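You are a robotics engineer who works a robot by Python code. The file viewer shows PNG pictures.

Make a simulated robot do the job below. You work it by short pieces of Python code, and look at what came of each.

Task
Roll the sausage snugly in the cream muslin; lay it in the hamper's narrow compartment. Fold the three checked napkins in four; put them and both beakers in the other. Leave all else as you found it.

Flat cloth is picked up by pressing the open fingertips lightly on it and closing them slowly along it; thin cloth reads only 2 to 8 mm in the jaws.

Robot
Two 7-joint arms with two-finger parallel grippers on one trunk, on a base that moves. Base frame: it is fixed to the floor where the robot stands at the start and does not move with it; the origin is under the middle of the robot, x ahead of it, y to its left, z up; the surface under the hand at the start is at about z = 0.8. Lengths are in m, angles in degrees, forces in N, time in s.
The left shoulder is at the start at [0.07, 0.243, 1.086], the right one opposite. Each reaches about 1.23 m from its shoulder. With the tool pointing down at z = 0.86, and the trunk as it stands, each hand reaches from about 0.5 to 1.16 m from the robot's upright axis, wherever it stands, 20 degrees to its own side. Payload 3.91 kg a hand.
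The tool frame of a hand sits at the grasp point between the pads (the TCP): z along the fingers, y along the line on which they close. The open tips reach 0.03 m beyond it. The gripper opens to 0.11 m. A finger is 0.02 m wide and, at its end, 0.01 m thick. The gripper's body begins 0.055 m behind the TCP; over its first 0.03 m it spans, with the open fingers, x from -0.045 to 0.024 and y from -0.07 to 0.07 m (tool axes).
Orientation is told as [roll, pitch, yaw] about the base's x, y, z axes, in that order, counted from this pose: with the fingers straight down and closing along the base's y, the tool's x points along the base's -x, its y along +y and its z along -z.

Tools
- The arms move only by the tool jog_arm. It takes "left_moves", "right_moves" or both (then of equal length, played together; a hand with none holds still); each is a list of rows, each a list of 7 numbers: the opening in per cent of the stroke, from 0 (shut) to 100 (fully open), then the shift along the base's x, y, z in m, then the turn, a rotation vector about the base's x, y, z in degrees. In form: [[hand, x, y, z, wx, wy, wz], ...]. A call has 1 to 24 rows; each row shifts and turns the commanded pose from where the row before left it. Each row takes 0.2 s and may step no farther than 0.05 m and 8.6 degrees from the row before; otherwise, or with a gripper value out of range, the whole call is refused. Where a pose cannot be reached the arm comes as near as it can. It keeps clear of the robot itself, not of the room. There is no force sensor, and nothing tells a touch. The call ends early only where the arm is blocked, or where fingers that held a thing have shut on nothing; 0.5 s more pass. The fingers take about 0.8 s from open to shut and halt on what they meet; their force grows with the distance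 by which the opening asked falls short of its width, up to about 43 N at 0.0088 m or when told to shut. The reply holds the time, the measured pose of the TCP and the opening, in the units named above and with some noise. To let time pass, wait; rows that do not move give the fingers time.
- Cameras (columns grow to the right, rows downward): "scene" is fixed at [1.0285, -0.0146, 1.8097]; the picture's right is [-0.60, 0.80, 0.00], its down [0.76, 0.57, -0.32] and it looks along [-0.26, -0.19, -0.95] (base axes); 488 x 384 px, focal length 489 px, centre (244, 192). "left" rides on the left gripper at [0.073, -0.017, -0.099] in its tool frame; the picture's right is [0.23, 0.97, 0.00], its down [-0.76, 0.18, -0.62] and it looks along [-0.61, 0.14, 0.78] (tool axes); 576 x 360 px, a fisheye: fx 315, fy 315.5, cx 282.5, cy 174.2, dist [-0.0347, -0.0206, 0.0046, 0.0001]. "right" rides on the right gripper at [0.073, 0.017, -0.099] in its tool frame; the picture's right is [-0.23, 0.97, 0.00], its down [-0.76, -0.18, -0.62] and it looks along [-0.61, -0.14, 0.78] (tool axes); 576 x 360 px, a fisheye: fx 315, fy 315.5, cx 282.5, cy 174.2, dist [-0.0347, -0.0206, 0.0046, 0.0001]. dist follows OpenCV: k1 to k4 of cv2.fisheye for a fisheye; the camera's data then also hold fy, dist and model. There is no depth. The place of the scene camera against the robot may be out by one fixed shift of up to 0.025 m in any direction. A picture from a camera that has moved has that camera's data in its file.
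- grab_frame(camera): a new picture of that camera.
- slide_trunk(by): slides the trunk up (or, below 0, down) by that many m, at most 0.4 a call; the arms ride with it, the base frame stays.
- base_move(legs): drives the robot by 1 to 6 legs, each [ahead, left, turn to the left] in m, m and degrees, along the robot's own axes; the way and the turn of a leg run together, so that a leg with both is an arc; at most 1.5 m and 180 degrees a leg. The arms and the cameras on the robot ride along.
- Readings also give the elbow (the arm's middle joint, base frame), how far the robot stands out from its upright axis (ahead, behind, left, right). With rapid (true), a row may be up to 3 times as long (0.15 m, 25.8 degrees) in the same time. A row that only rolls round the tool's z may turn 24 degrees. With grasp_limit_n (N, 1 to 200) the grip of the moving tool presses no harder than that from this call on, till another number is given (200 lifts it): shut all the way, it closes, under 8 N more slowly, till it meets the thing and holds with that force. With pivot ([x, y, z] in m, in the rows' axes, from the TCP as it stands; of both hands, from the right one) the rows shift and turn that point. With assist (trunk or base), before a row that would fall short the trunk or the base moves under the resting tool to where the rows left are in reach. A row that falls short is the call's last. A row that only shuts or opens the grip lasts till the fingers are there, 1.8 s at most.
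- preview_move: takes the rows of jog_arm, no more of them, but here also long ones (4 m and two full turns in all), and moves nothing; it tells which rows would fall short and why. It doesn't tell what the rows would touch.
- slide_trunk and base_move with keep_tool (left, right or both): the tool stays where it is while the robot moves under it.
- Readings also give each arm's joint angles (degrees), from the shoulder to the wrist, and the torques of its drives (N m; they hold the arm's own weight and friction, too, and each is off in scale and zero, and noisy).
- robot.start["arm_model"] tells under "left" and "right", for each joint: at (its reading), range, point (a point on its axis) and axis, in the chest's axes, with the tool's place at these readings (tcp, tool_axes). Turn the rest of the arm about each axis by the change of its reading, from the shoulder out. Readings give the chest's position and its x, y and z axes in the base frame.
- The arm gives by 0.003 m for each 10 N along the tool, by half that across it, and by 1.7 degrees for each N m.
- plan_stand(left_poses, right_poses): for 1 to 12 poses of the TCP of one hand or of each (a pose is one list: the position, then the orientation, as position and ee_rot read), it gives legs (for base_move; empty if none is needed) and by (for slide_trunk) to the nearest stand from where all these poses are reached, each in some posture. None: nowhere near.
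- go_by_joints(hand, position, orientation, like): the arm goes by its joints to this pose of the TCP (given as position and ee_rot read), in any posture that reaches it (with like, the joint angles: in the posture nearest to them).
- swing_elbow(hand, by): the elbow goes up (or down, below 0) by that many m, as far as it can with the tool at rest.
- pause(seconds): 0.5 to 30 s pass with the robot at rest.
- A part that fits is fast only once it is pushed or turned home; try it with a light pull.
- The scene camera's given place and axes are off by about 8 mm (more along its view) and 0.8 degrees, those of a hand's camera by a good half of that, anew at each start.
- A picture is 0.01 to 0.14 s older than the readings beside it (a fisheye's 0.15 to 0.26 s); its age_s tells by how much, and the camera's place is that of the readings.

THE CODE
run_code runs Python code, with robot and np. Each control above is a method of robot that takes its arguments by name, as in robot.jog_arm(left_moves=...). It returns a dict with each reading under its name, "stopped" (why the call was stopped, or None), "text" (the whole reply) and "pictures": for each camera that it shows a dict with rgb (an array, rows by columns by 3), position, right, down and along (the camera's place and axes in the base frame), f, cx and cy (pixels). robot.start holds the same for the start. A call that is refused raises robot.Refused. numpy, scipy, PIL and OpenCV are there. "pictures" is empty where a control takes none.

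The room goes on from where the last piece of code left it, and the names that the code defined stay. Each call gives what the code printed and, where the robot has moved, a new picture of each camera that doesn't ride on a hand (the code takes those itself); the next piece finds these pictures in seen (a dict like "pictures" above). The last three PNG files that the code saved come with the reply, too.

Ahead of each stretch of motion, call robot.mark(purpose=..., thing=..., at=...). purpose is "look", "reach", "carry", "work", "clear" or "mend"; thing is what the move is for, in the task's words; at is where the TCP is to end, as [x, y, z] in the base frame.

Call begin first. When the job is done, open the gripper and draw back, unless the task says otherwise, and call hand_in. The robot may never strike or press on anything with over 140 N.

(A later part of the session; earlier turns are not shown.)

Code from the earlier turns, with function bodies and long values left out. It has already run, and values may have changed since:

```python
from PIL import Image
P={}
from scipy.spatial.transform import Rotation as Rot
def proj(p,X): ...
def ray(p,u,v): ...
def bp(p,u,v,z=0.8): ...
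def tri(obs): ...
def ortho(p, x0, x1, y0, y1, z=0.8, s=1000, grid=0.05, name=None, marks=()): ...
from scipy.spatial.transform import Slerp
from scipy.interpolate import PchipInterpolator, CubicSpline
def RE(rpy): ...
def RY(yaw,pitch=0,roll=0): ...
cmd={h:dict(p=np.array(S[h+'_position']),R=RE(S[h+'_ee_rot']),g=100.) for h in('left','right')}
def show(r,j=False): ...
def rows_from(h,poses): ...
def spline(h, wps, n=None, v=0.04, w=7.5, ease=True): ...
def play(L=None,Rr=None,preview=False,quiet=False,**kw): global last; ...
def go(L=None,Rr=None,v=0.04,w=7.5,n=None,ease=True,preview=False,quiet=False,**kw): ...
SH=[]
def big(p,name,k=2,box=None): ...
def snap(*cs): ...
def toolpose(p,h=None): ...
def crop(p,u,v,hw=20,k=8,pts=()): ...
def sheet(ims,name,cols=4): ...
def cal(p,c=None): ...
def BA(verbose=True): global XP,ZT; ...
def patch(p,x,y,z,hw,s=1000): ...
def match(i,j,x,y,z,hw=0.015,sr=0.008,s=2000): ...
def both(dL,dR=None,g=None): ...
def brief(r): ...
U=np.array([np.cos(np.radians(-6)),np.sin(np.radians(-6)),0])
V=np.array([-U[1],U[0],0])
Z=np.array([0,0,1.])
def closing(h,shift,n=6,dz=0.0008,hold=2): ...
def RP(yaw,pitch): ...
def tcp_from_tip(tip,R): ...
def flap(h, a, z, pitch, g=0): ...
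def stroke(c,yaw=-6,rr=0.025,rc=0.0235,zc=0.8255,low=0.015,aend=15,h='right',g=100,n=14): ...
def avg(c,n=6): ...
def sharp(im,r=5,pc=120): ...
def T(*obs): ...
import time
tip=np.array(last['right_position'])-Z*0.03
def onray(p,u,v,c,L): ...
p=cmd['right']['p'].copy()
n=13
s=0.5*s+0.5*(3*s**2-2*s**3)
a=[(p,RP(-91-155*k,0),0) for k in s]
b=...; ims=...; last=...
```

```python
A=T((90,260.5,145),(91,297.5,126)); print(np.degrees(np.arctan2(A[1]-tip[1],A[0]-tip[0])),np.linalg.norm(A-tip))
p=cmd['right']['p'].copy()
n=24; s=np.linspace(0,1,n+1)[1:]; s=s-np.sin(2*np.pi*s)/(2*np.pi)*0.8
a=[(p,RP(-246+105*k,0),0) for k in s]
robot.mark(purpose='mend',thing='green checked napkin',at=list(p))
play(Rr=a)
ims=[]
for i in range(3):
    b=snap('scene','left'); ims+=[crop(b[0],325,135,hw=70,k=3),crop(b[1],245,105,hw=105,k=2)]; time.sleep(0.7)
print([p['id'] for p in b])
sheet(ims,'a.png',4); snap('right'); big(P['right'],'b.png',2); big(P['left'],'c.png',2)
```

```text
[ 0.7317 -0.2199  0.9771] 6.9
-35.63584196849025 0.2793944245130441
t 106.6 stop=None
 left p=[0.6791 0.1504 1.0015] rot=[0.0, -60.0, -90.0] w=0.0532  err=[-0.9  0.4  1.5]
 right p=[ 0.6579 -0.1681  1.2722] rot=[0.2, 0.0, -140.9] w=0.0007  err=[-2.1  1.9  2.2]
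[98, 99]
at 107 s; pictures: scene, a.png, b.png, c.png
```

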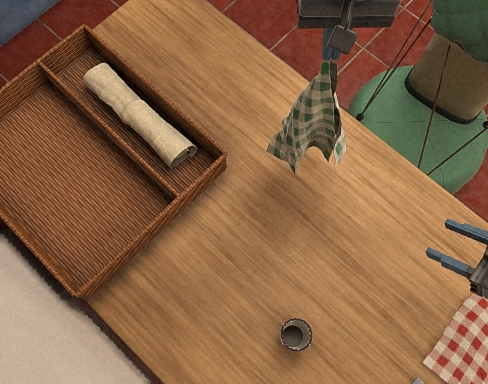

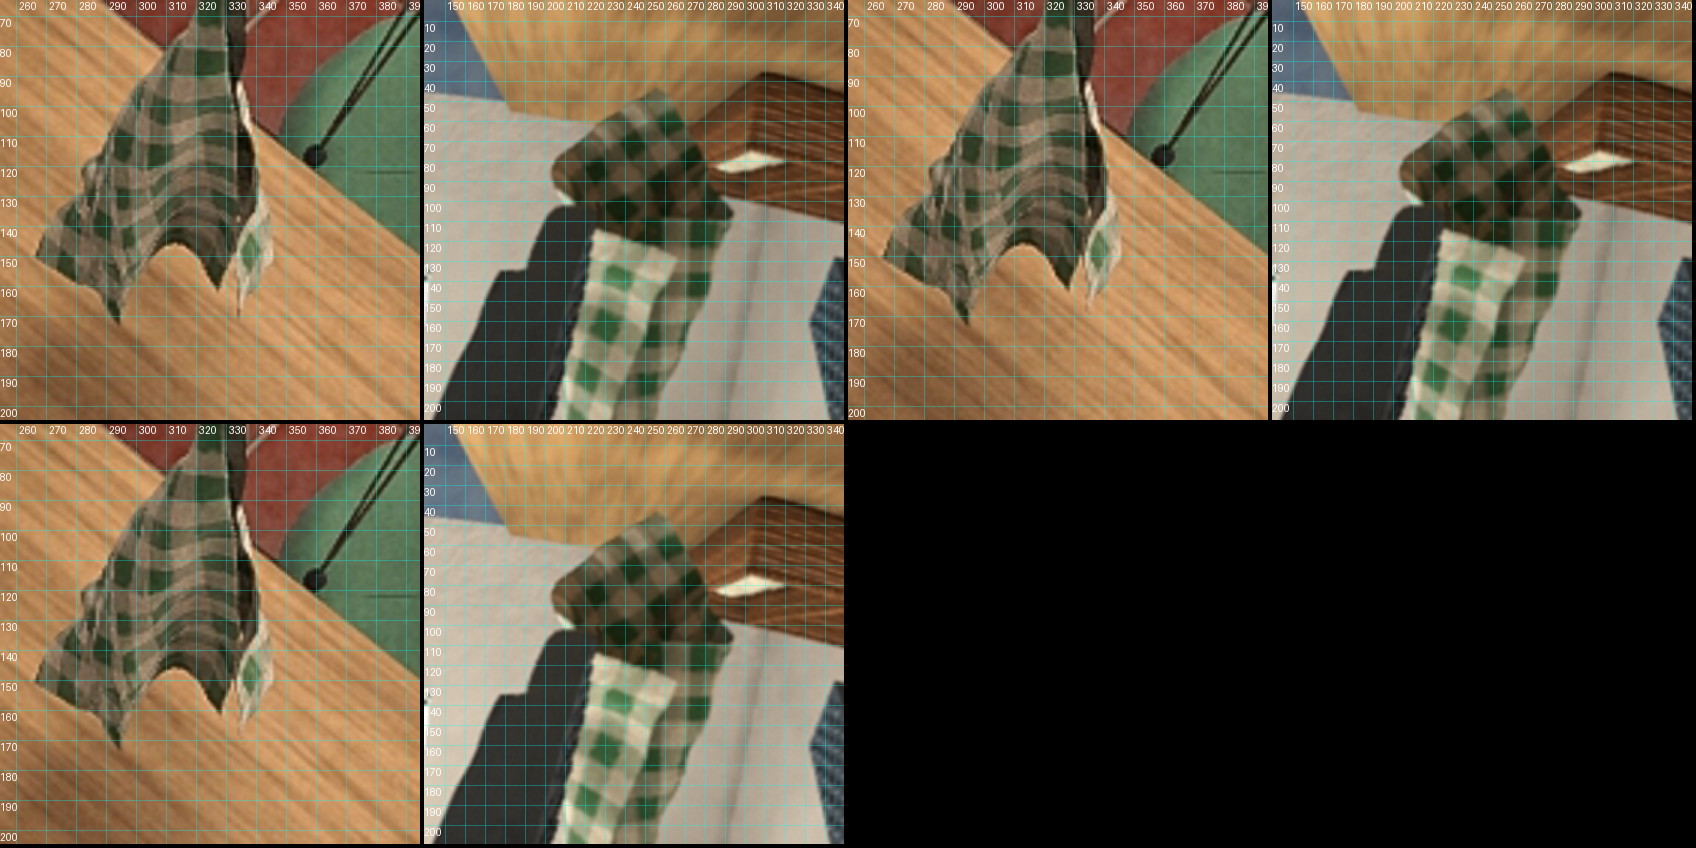

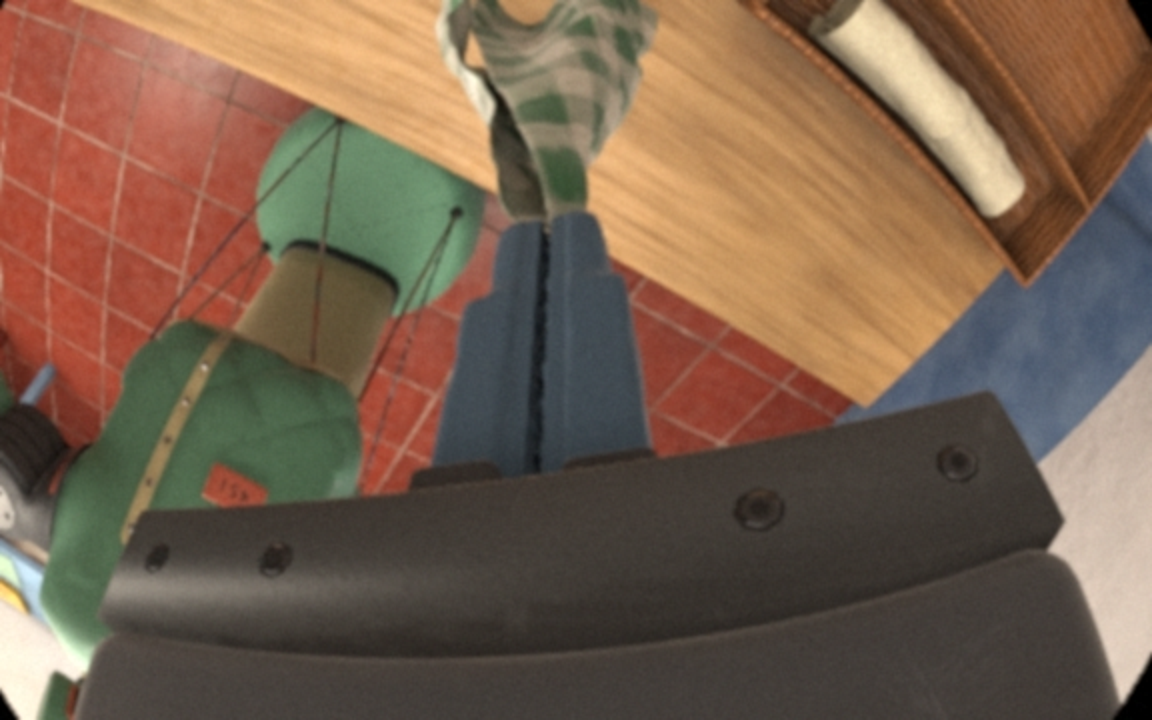

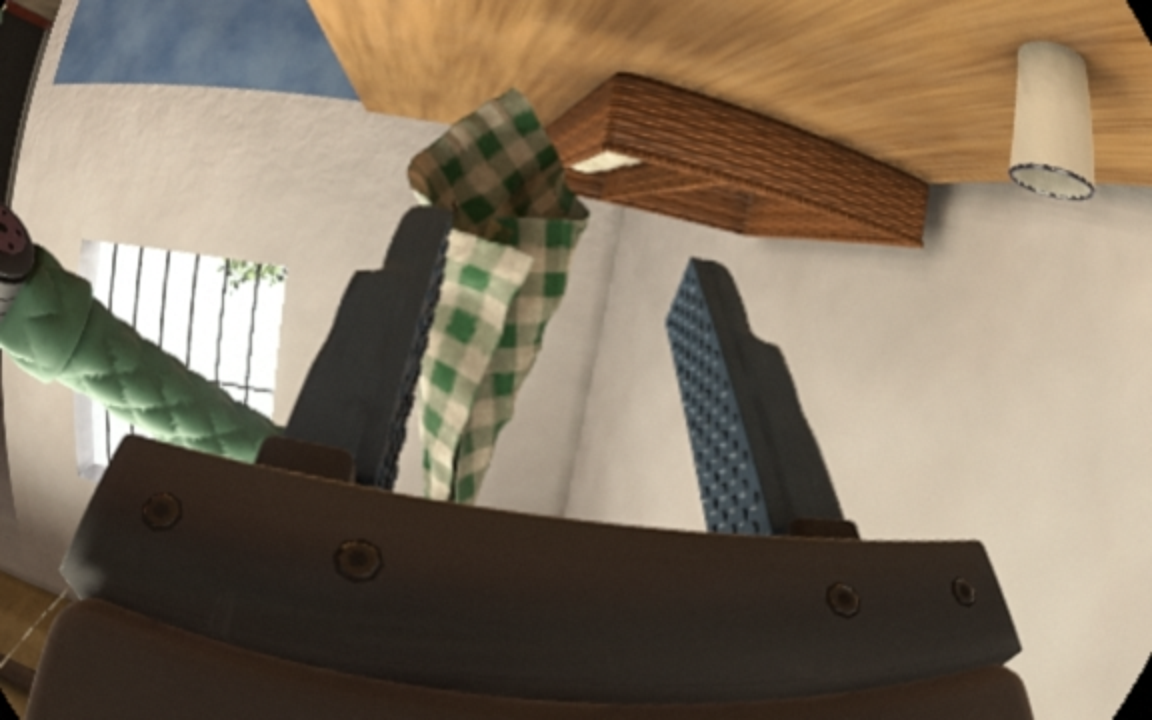

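```python
ps=avg('scene',4); pl=avg('left',4); pr=avg('right',3); print(ps['id'],pl['id'],pr['id'])
sheet([sharp(crop(ps,330,145,hw=30,k=12),8,60),sharp(crop(pl,245,145,hw=45,k=8),8,60)],'a.png')
A=T((ps['id'],335,169),(pl['id'],266,128.5))
```

```text
101 102 103
[ 0.6824 -0.0844  0.9868] 2.7
at 107 s; pictures: a.png
```

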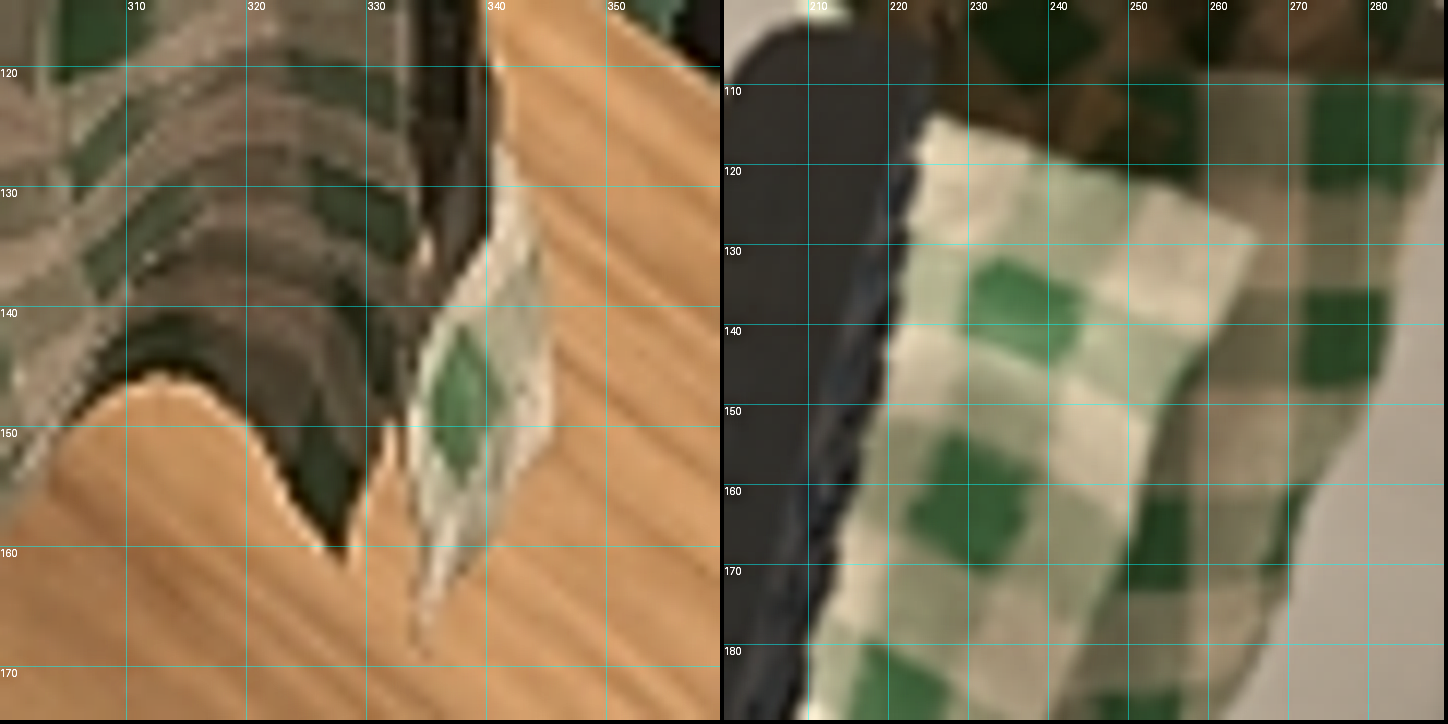

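```python
A=T((101,334.3,169.5),(102,266,128.5)); G=T((101,338.3,148.5),(102,236.5,138.5)); E3=T((101,345.5,150),(102,225,113.5)); E2=T((101,342.3,156),(102,238,118))
U1=T((101,334,159),(102,259,142)); U2=T((101,333.6,146),(102,252,155))
for l in[(250,108),(258,108),(293,108)]:
    T((101,328,161.5),(102,*l)); 
T((101,294,172),(102,293,108))
Q=np.array([A,G,E3,E2,U1,U2]); print(np.linalg.svd(Q-Q.mean(0))[2])
for L in (0.28,0.29): B=onray(SH[101],328,161.5,tip,L); print(B,proj(cal(SH[102]),B))
```

```text
[ 0.6831 -0.085   0.9865] 2.1
[ 0.6524 -0.101   1.0044] 1.7
[ 0.6342 -0.0914  0.9779] 1.7
[ 0.6496 -0.0891  0.9806] 2.1
[ 0.6768 -0.0953  1.0044] 3.8
[ 0.669  -0.1079  1.0236] 6.3
[ 0.6641 -0.1054  0.9646] 0.7
[ 0.6692 -0.105   0.9648] 3.1
[ 0.6912 -0.1006  0.9655] 19.8
[ 0.718  -0.1449  0.9525] 1.1
[[-0.6818  0.2163 -0.6988]
 [-0.7046 -0.4511  0.5478]
 [-0.1967  0.8659  0.46  ]]
[ 0.6669 -0.105   0.9688] [252.351  111.6598]
[ 0.6623 -0.106   0.9582] [250.2553 102.3659]
at 107 s; pictures: none, as the robot has not moved
```

```python
p=cmd['right']['p'].copy()
n=19; s=np.linspace(0,1,n+1)[1:]; s=s-np.sin(2*np.pi*s)/(2*np.pi)*0.8
a=[(p,RP(-141+75*k,0),0) for k in s]
Lp=spline('left',[([0.59,-0.02,1.03],RP(-90,-62),34)],n=n)
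play(Lp,a,preview=True)
robot.mark(purpose='reach',thing='green checked napkin',at=[0.59,-0.105,1.01])
play(Lp,a)
ims=[]
for i in range(2):
    b=snap('scene','left'); ims+=[crop(b[0],335,125,hw=50,k=6),crop(b[1],280,130,hw=100,k=3)]; time.sleep(0.7)
print([p['id'] for p in b])
sheet(ims,'a.png',2); snap('right'); big(P['right'],'b.png',2)
```

```text
every row is in reach
t 111.9 stop=None
 left p=[ 0.5884 -0.0204  1.0315] rot=[-0.3, -62.0, -89.7] w=0.0393  err=[-1.6 -0.4  1.5]
 right p=[ 0.6592 -0.1683  1.272 ] rot=[-0.1, -0.1, -66.0] w=0.0007  err=[-0.8  1.7  2. ]
[106, 107]
at 112 s; pictures: scene, a.png, b.png
```

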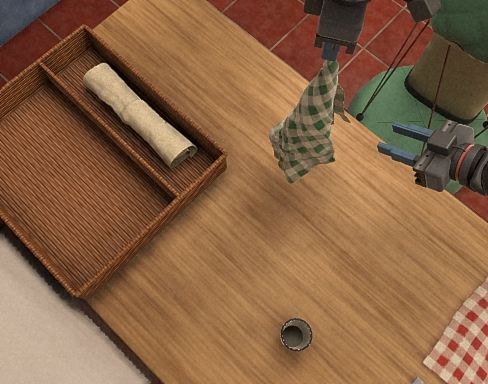

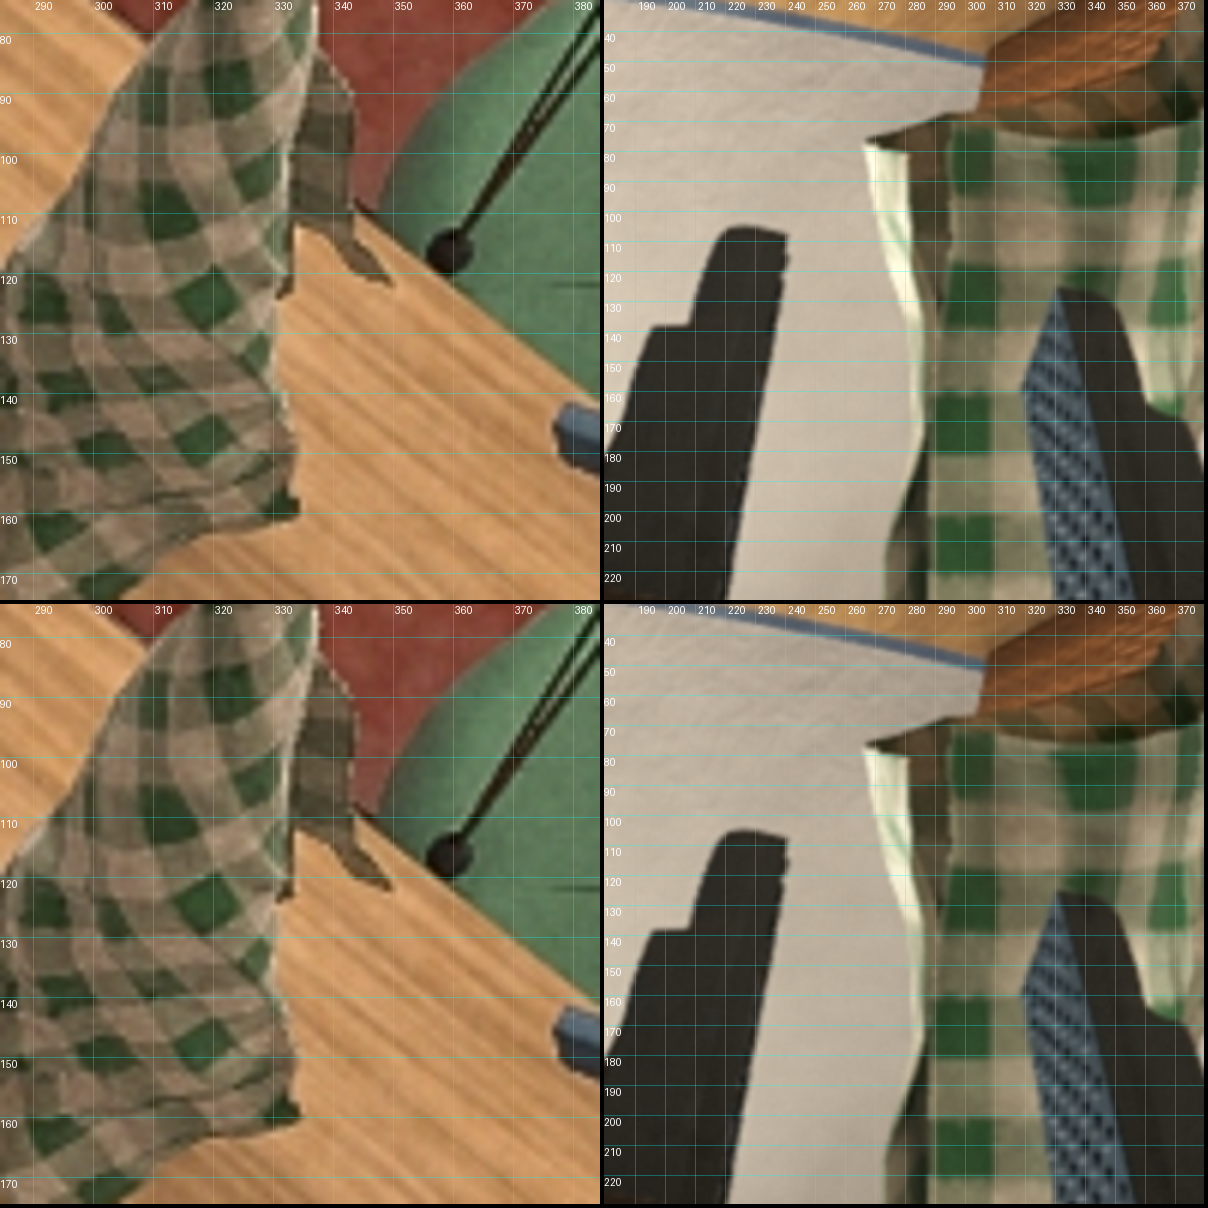

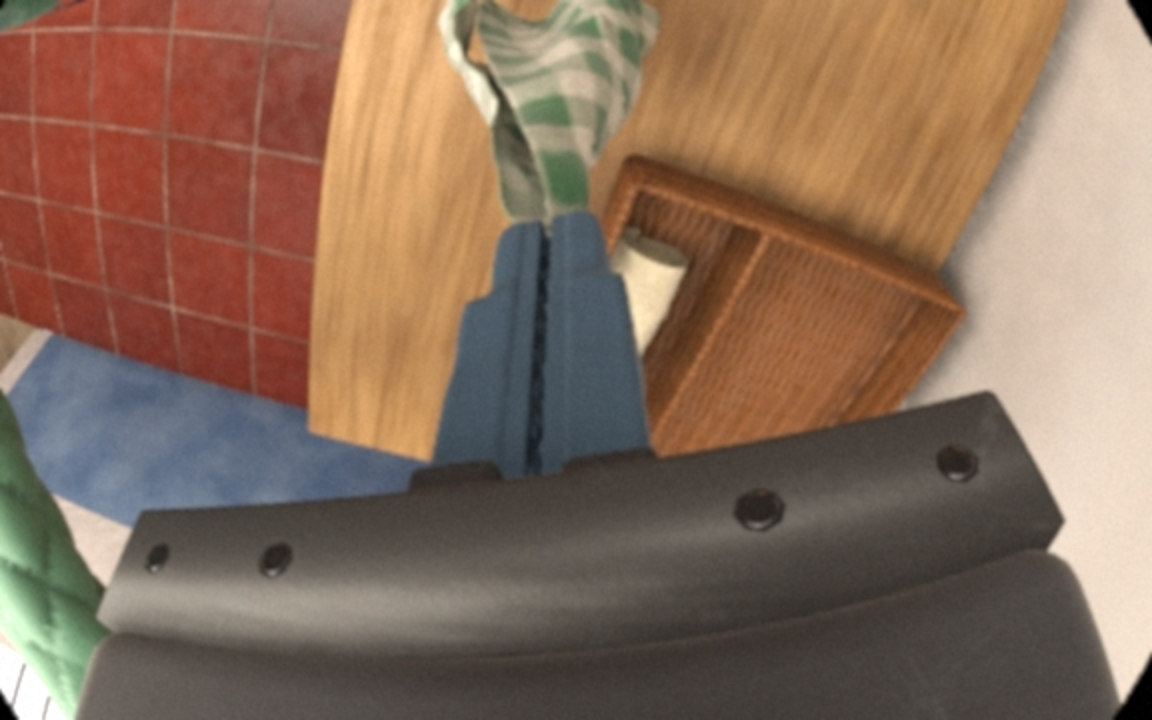

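```python
A=T((106,350,122.3),(107,280.5,80)); B=T((106,331,124),(107,294,70))
print(np.linalg.norm(A-tip),np.linalg.norm(B-tip))
T((106,342.5,109),(107,282,112)); T((106,342.5,95),(107,285,150)); T((106,333.5,111.5),(107,266,76))
ps=avg('scene',4); pl=avg('left',4)
sheet([sharp(crop(ps,338,108,hw=25,k=14),8,60).point(lambda v:min(255,v*1.5)),sharp(crop(pl,285,110,hw=58,k=6),8,60)],'a.png')
```

```text
[ 0.5863 -0.1152  0.9848] 4.0
[ 0.5999 -0.1442  0.9696] 0.1
0.2718666042643894 0.2791890092051123
[ 0.59   -0.1377  1.0081] 9.3
[ 0.5934 -0.1476  1.0407] 17.1
[ 0.5796 -0.1542  0.9778] 0.2
at 112 s; pictures: a.png
```

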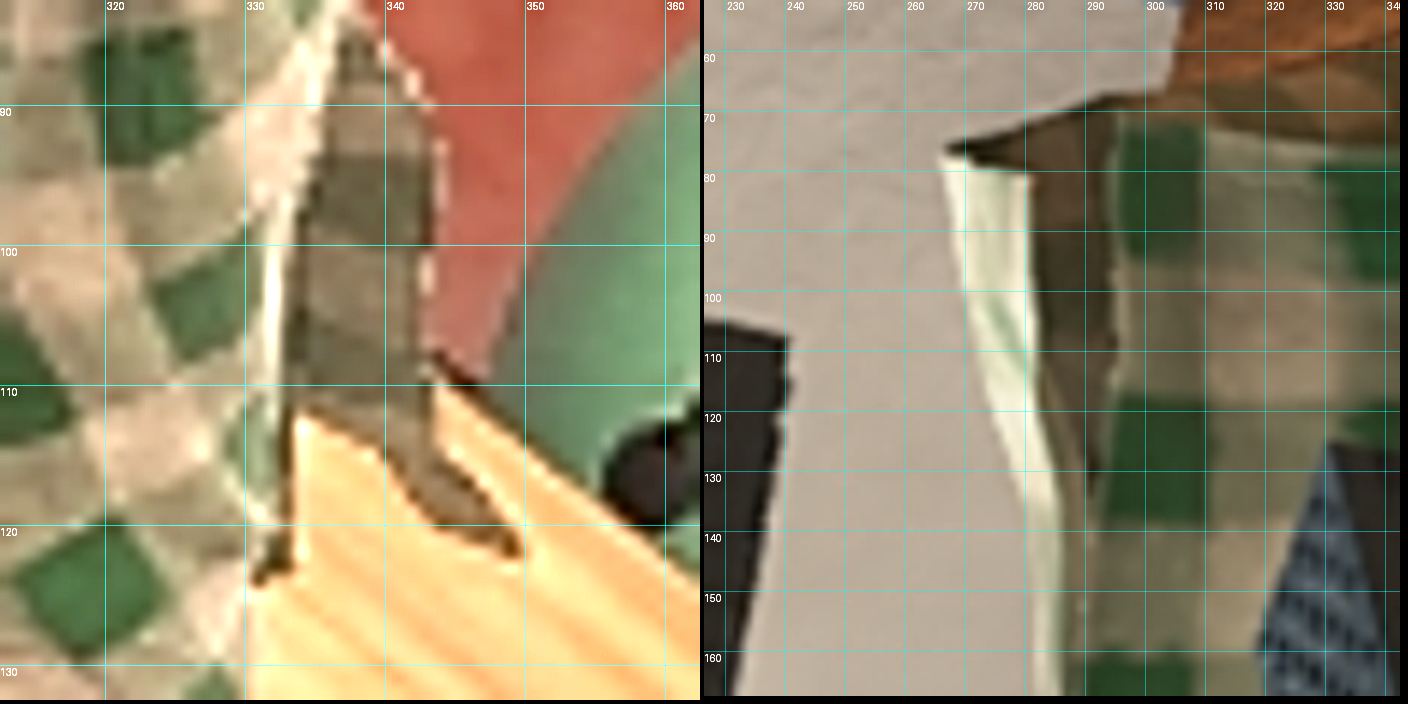

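```python
Rg=RP(-90,-74); tg=tcp_from_tip([0.5875,-0.1405,0.9875],Rg)
Lw=[(tg+np.array([0,0.045,0.008]),RP(-90,-71),32),(tg,Rg,30)]
go(L=Lw,preview=True)
robot.mark(purpose='reach',thing='green checked napkin',at=list(tg))
go(L=Lw,v=0.022)
b=snap('scene','left'); sheet([crop(b[0],338,112,hw=35,k=9),crop(b[1],290,130,hw=105,k=3)],'a.png')
```

```text
every row is in reach
t 114.0 stop=None
 left p=[ 0.5864 -0.112   0.9967] rot=[0.7, -74.0, -91.1] w=0.0332  err=[-1.1 -0.3  0.9]
 right p=[ 0.6591 -0.169   1.2719] rot=[-0.1, 0.0, -66.0] w=0.0007  err=[-0.9  1.   1.9]
at 114 s; pictures: scene, a.png
```

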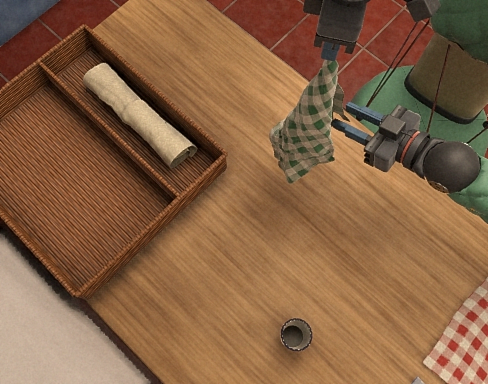

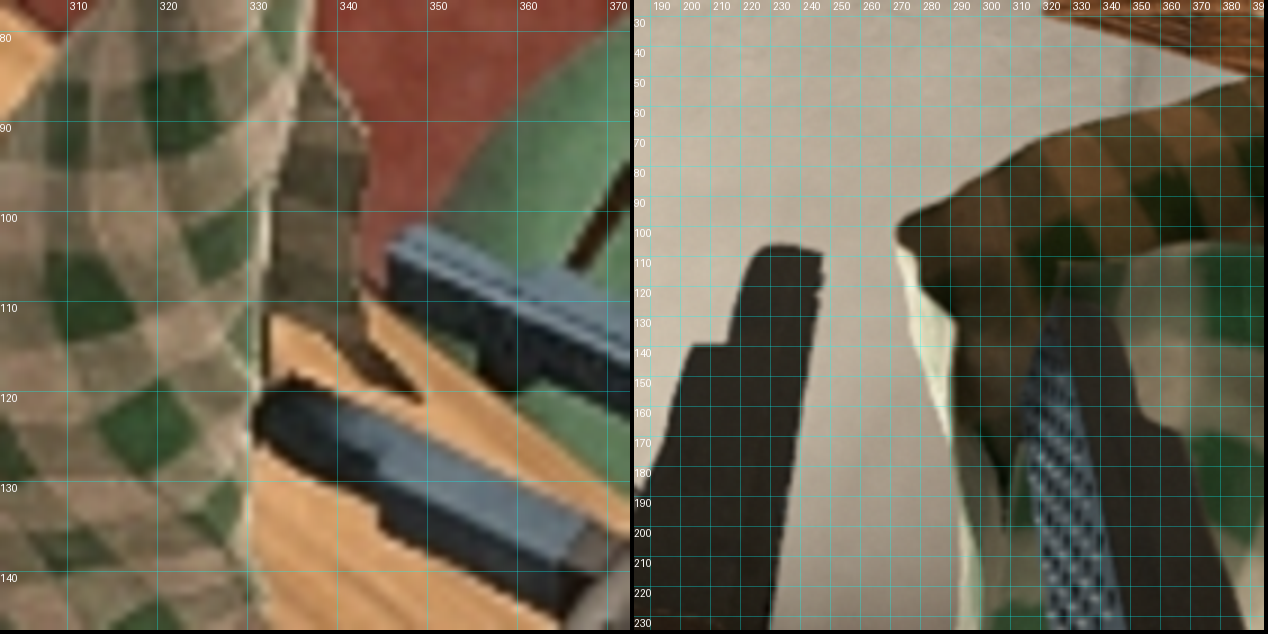

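```python
p=cmd['left']['p']+np.array([0.0005,0,-0.003]); R=cmd['left']['R']
robot.mark(purpose='reach',thing='green checked napkin',at=list(p))
r=play(L=[(p,R,20),(p,R,10),(p,R,0),(p,R,0),(p,R,0)])
b=snap('scene','left'); sheet([crop(b[0],338,112,hw=35,k=9),crop(b[1],290,130,hw=105,k=3)],'a.png')
```

```text
t 115.4 stop=None
 left p=[ 0.5867 -0.1119  0.9942] rot=[0.5, -74.0, -90.8] w=0.0017  err=[-1.3 -0.2  1.4]
 right p=[ 0.6592 -0.169   1.2718] rot=[-0.1, 0.0, -66.0] w=0.0007  err=[-0.8  1.   1.8]
at 116 s; pictures: scene, a.png
```

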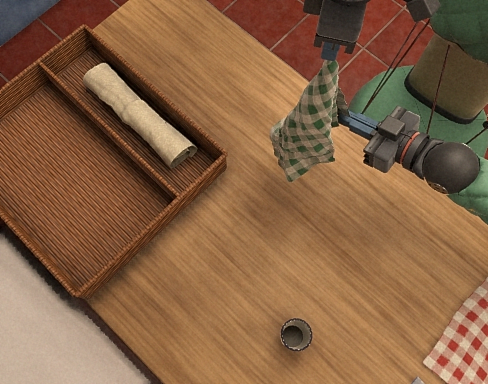

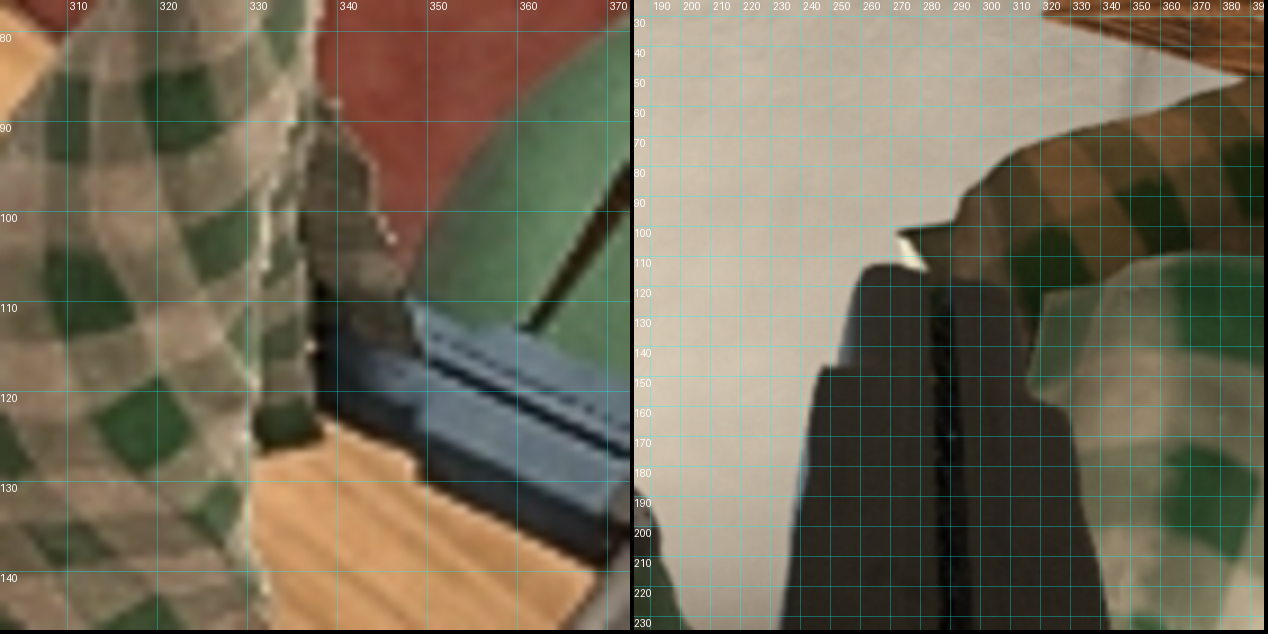

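```python
def W(tip,yaw,pitch=0,g=None,roll=0):
    R=RP(yaw,pitch)*Rot.from_euler('x',roll,degrees=True); return (tcp_from_tip(tip,R),R,g)
Rw=[W([0.655,-0.175,1.24],-74),W([0.63,-0.18,1.22],-88),W([0.59,-0.178,1.15],-100)]
Lw=[W([0.60,-0.04,1.035],-92,-55),W([0.62,0.05,1.11],-95,-30),W([0.617,0.08,1.15],-96,-6)]
def sync(Lw,Rw,durs):
    out=[]
    for h,wps in(('left',Lw),('right',Rw)):
        if wps is None: out.append(None); continue
        ps=[cmd[h]['p']]+[np.array(w[0],float) for w in wps]; Rs=[cmd[h]['R']]; gs=[cmd[h]['g']]
        for w in wps: Rs.append(w[1] if w[1] is not None else Rs[-1]); gs.append(w[2] if w[2] is not None else gs[-1])
        t=np.r_[0,np.cumsum(durs)]; n=int(round(t[-1]))+1
        wt=np.ones(n); wt[0]=0.55; wt[-1]=0.4; wt[-2]=0.8; tt=np.clip(np.cumsum(wt)/wt.sum()*t[-1],0,t[-1])
        fp=PchipInterpolator(t,np.array(ps)); fr=Slerp(t,Rot.concatenate(Rs))
        out.append([(fp(x),fr(x),np.interp(x,t,gs)) for x in tt])
    return out
def tips(path): return np.array([p-R.apply([0,0,0.03]) for p,R,g in path])
Lp,Rp=sync(Lw,Rw,[5,5,5]); print(np.linalg.norm(tips(Lp)-tips(Rp),axis=1))
r=play(Lp,Rp,preview=True)
if 'every row' in r['text']:
    robot.mark(purpose='work',thing='green checked napkin',at=list(Lw[-1][0]))
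    play(Lp,Rp); show(last,True)
    time.sleep(1); snap('scene','left','right')
    sheet([Image.fromarray(P[c]['rgb']).resize((864,540)) for c in('left','right')],'a.png'); big(P['scene'],'b.png',4,(240,20,488,280))
```

```text
[0.2643 0.2597 0.256  0.2534 0.2518 0.2513 0.2505 0.251  0.253  0.255  0.255  0.255  0.2555 0.2569 0.2585 0.2594]
every row is in reach
t 119.3 stop=None
 left p=[0.6163 0.083  1.1817] rot=[-0.1, -6.0, -96.2] w=0.0015  err=[-1.  -0.1  1.9]
 right p=[ 0.589  -0.1773  1.181 ] rot=[-0.3, 0.0, -99.8] w=0.0007  err=[-1.   0.7  1. ]
t 119.3 stop=None
 left p=[0.6163 0.083  1.1817] rot=[-0.1, -6.0, -96.2] w=0.0015  err=[-1.  -0.1  1.9]
   q=[109.5, 40.4, -78.8, 114.2, 115.6, -99.1, -17.4] tq=[40.78, -6.51, 30.1, -7.27, -0.31, 0.24, 0.71] el=[0.478, 0.565, 1.234]
 right p=[ 0.589  -0.1773  1.181 ] rot=[-0.3, 0.0, -99.8] w=0.0007  err=[-1.   0.7  1. ]
   q=[125.9, 49.5, -96.8, 119.3, -59.9, 96.6, -10.1] tq=[30.3, -11.03, 15.85, -8.5, 0.16, 0.25, -0.3] el=[0.38, -0.63, 1.3]
at 121 s; pictures: scene, a.png, b.png
```

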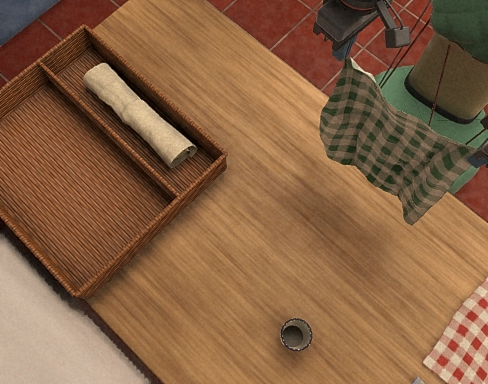

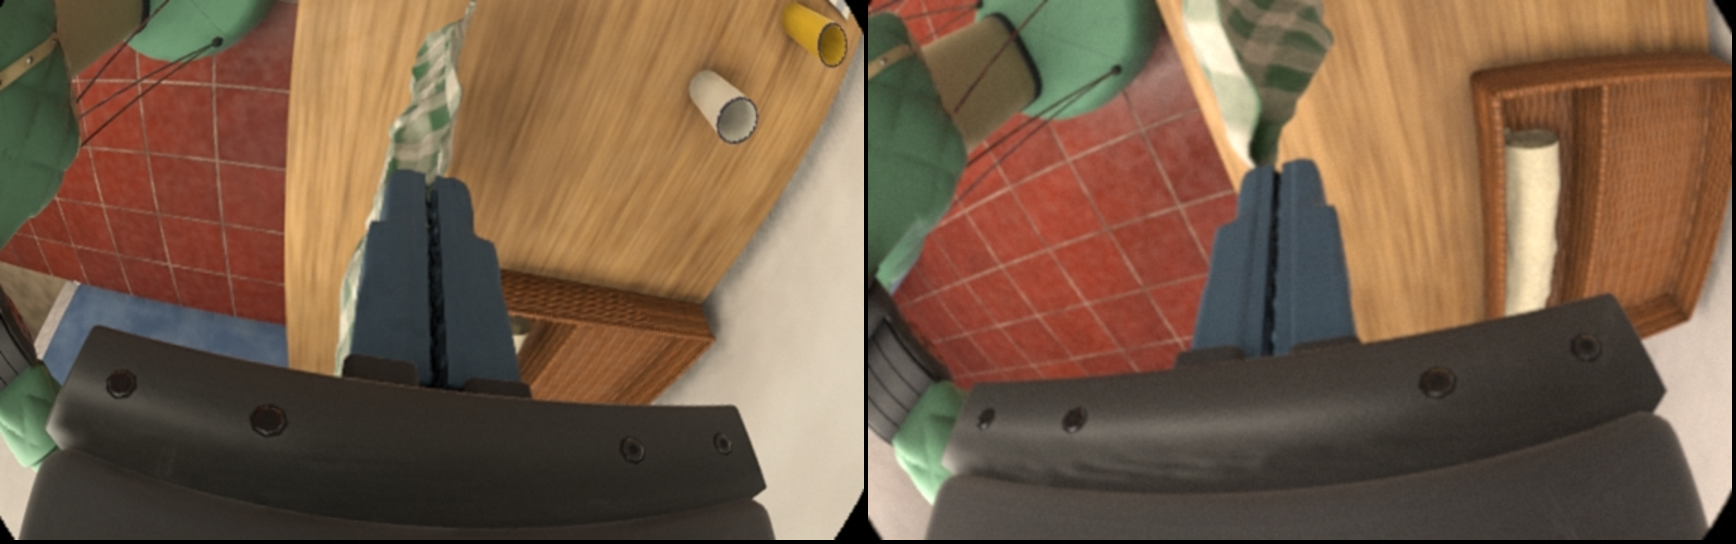

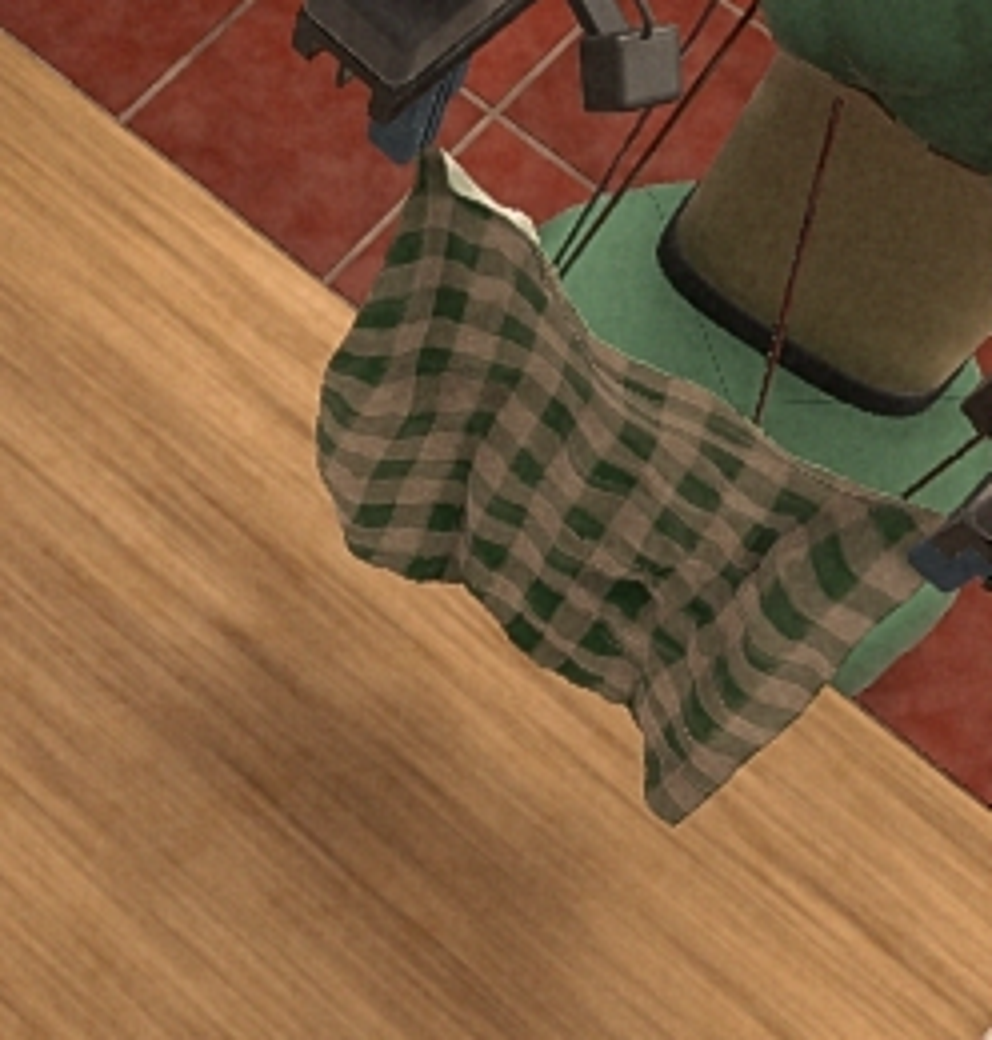

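```python
Rw=[W([0.585,-0.192,1.125],-100)];Lw=[W([0.615,0.092,1.125],-96,-4)]
robot.mark(purpose='work',thing='green checked napkin',at=list(Lw[-1][0]))
play(*sync(Lw,Rw,[4]))
time.sleep(1.5); snap('scene','left','right')
sheet([Image.fromarray(P[c]['rgb']).resize((864,540)) for c in('left','right')],'a.png'); big(P['scene'],'b.png',4,(240,20,488,280))
```

```text
t 122.5 stop=None
 left p=[0.6132 0.0928 1.1562] rot=[-0.1, -4.4, -96.1] w=0.0015  err=[-2.  -1.3  1.3]
 right p=[ 0.5841 -0.19    1.157 ] rot=[-0.2, 0.4, -99.8] w=0.0007  err=[-0.9  2.   2. ]
at 124 s; pictures: scene, a.png, b.png
```

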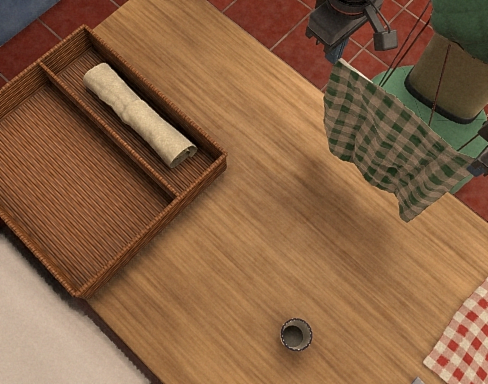

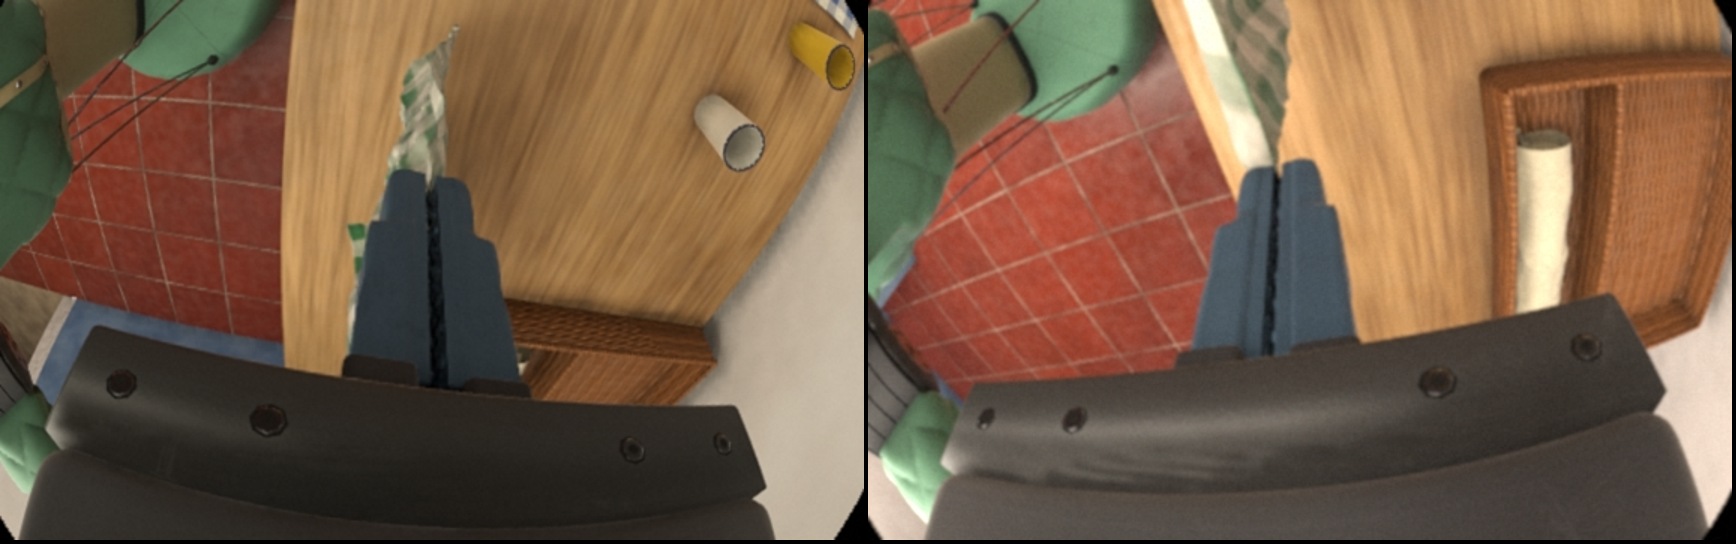

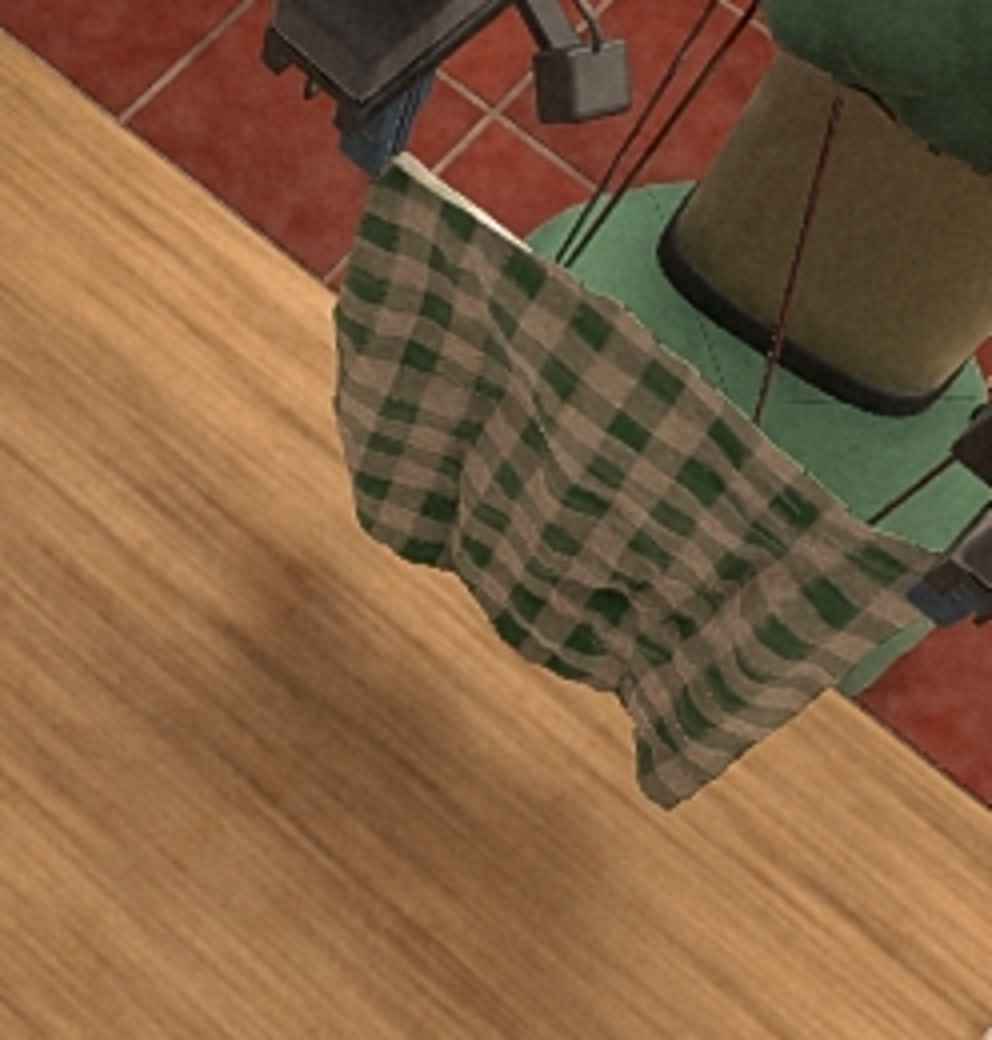

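```python
g0={'left':np.array([0.615,0.092,0]),'right':np.array([0.585,-0.192,0])}
def GW(h,a,z,pitch=None,g=None,dv=0):
    return W(g0[h]+U*a+V*dv+Z*z,-96 if h=='left' else -100,(-2 if h=='left' else 0) if pitch is None else pitch,g)
way=[(0.012,1.10),(0.07,1.05),(0.15,0.985),(0.215,0.94)]
Lp,Rp=sync([GW('left',*w) for w in way],[GW('right',*w) for w in way],[1.5,3,4,3.5])
robot.mark(purpose='work',thing='green checked napkin',at=list(Lp[-1][0]))
play(Lp,Rp)
snap('scene','left','right')
sheet([Image.fromarray(P[c]['rgb']).resize((864,540)) for c in('left','right')],'a.png')
ortho(cal(P['scene']),0.48,0.95,-0.35,0.22,z=0.807,s=1800,name='b.png')
```

```text
t 127.2 stop=None
 left p=[0.8264 0.0684 0.9705] rot=[-0.2, -2.0, -96.2] w=0.0015  err=[-2.5 -2.2  0.5]
 right p=[ 0.7978 -0.2124  0.9715] rot=[-0.3, 0.4, -99.7] w=0.0007  err=[-1.   2.1  1.5]
at 128 s; pictures: scene, a.png, b.png
```

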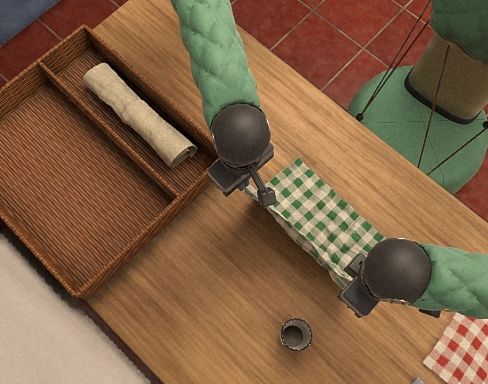

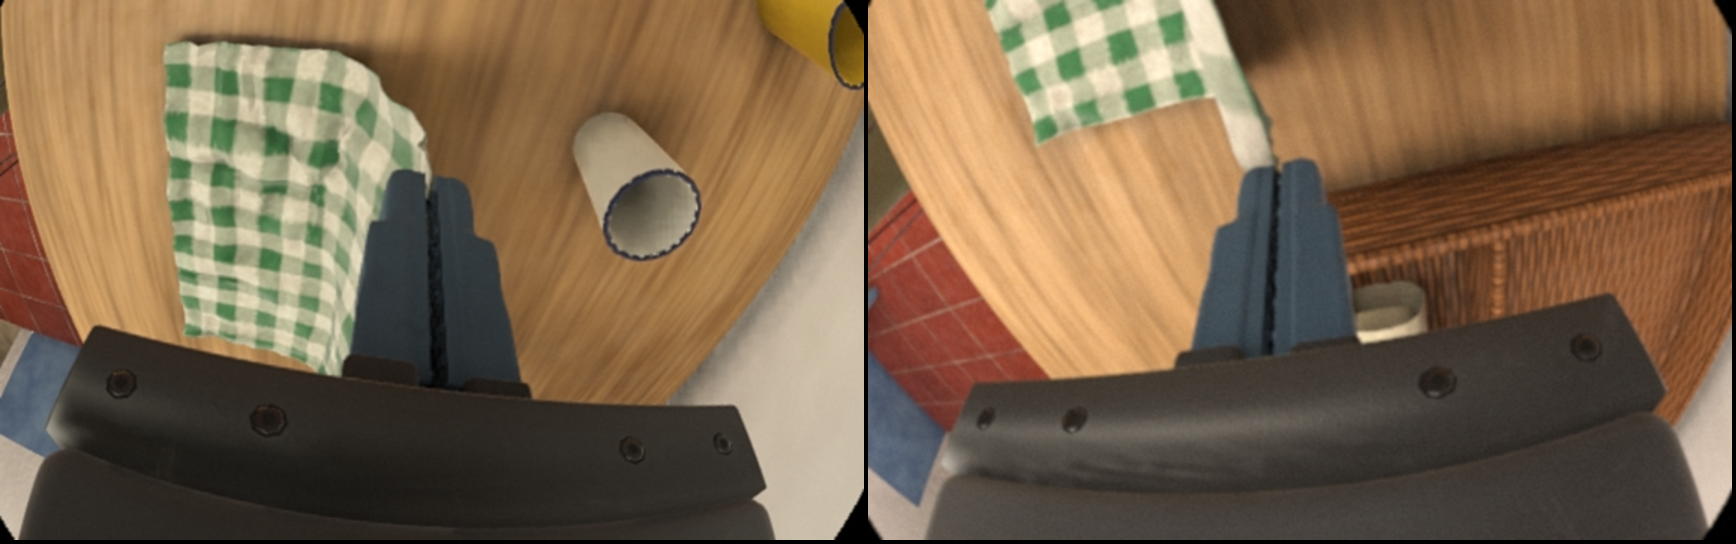

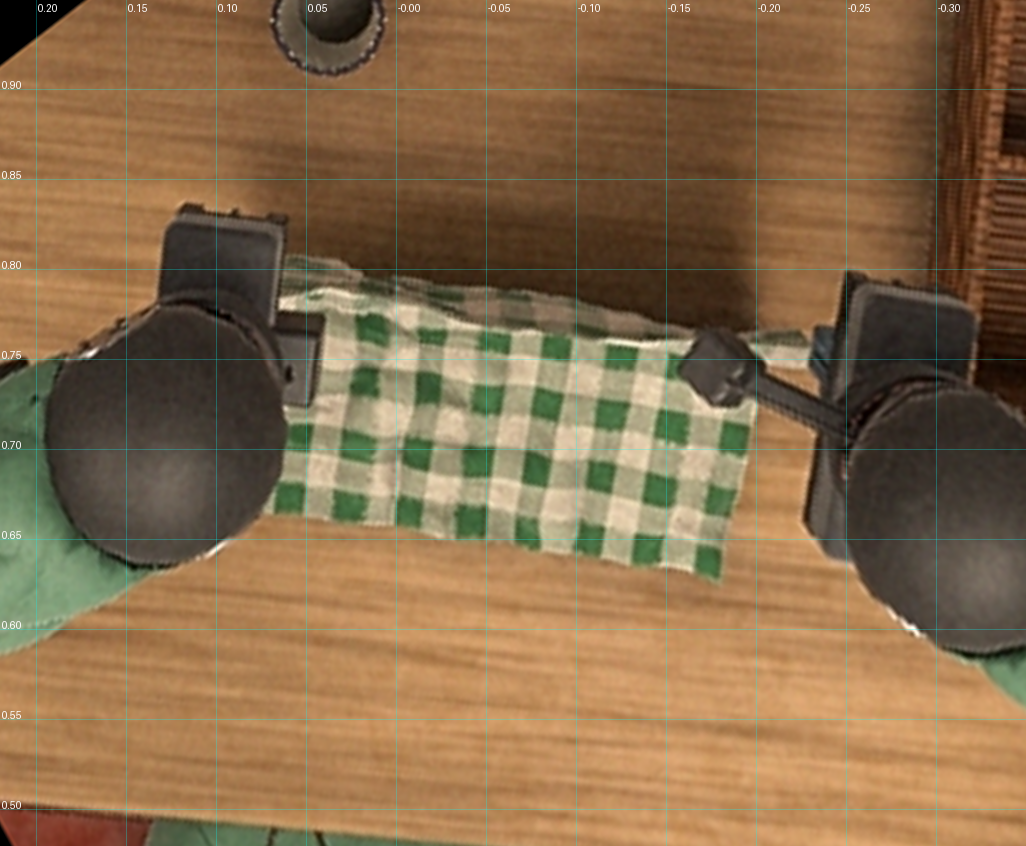

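```python
sheet([ortho(cal(P[c]),0.55,0.88,-0.28,0.16,z=0.807,s=2000) for c in('left','right')],'a.png')
```

```text
at 128 s; pictures: a.png
```

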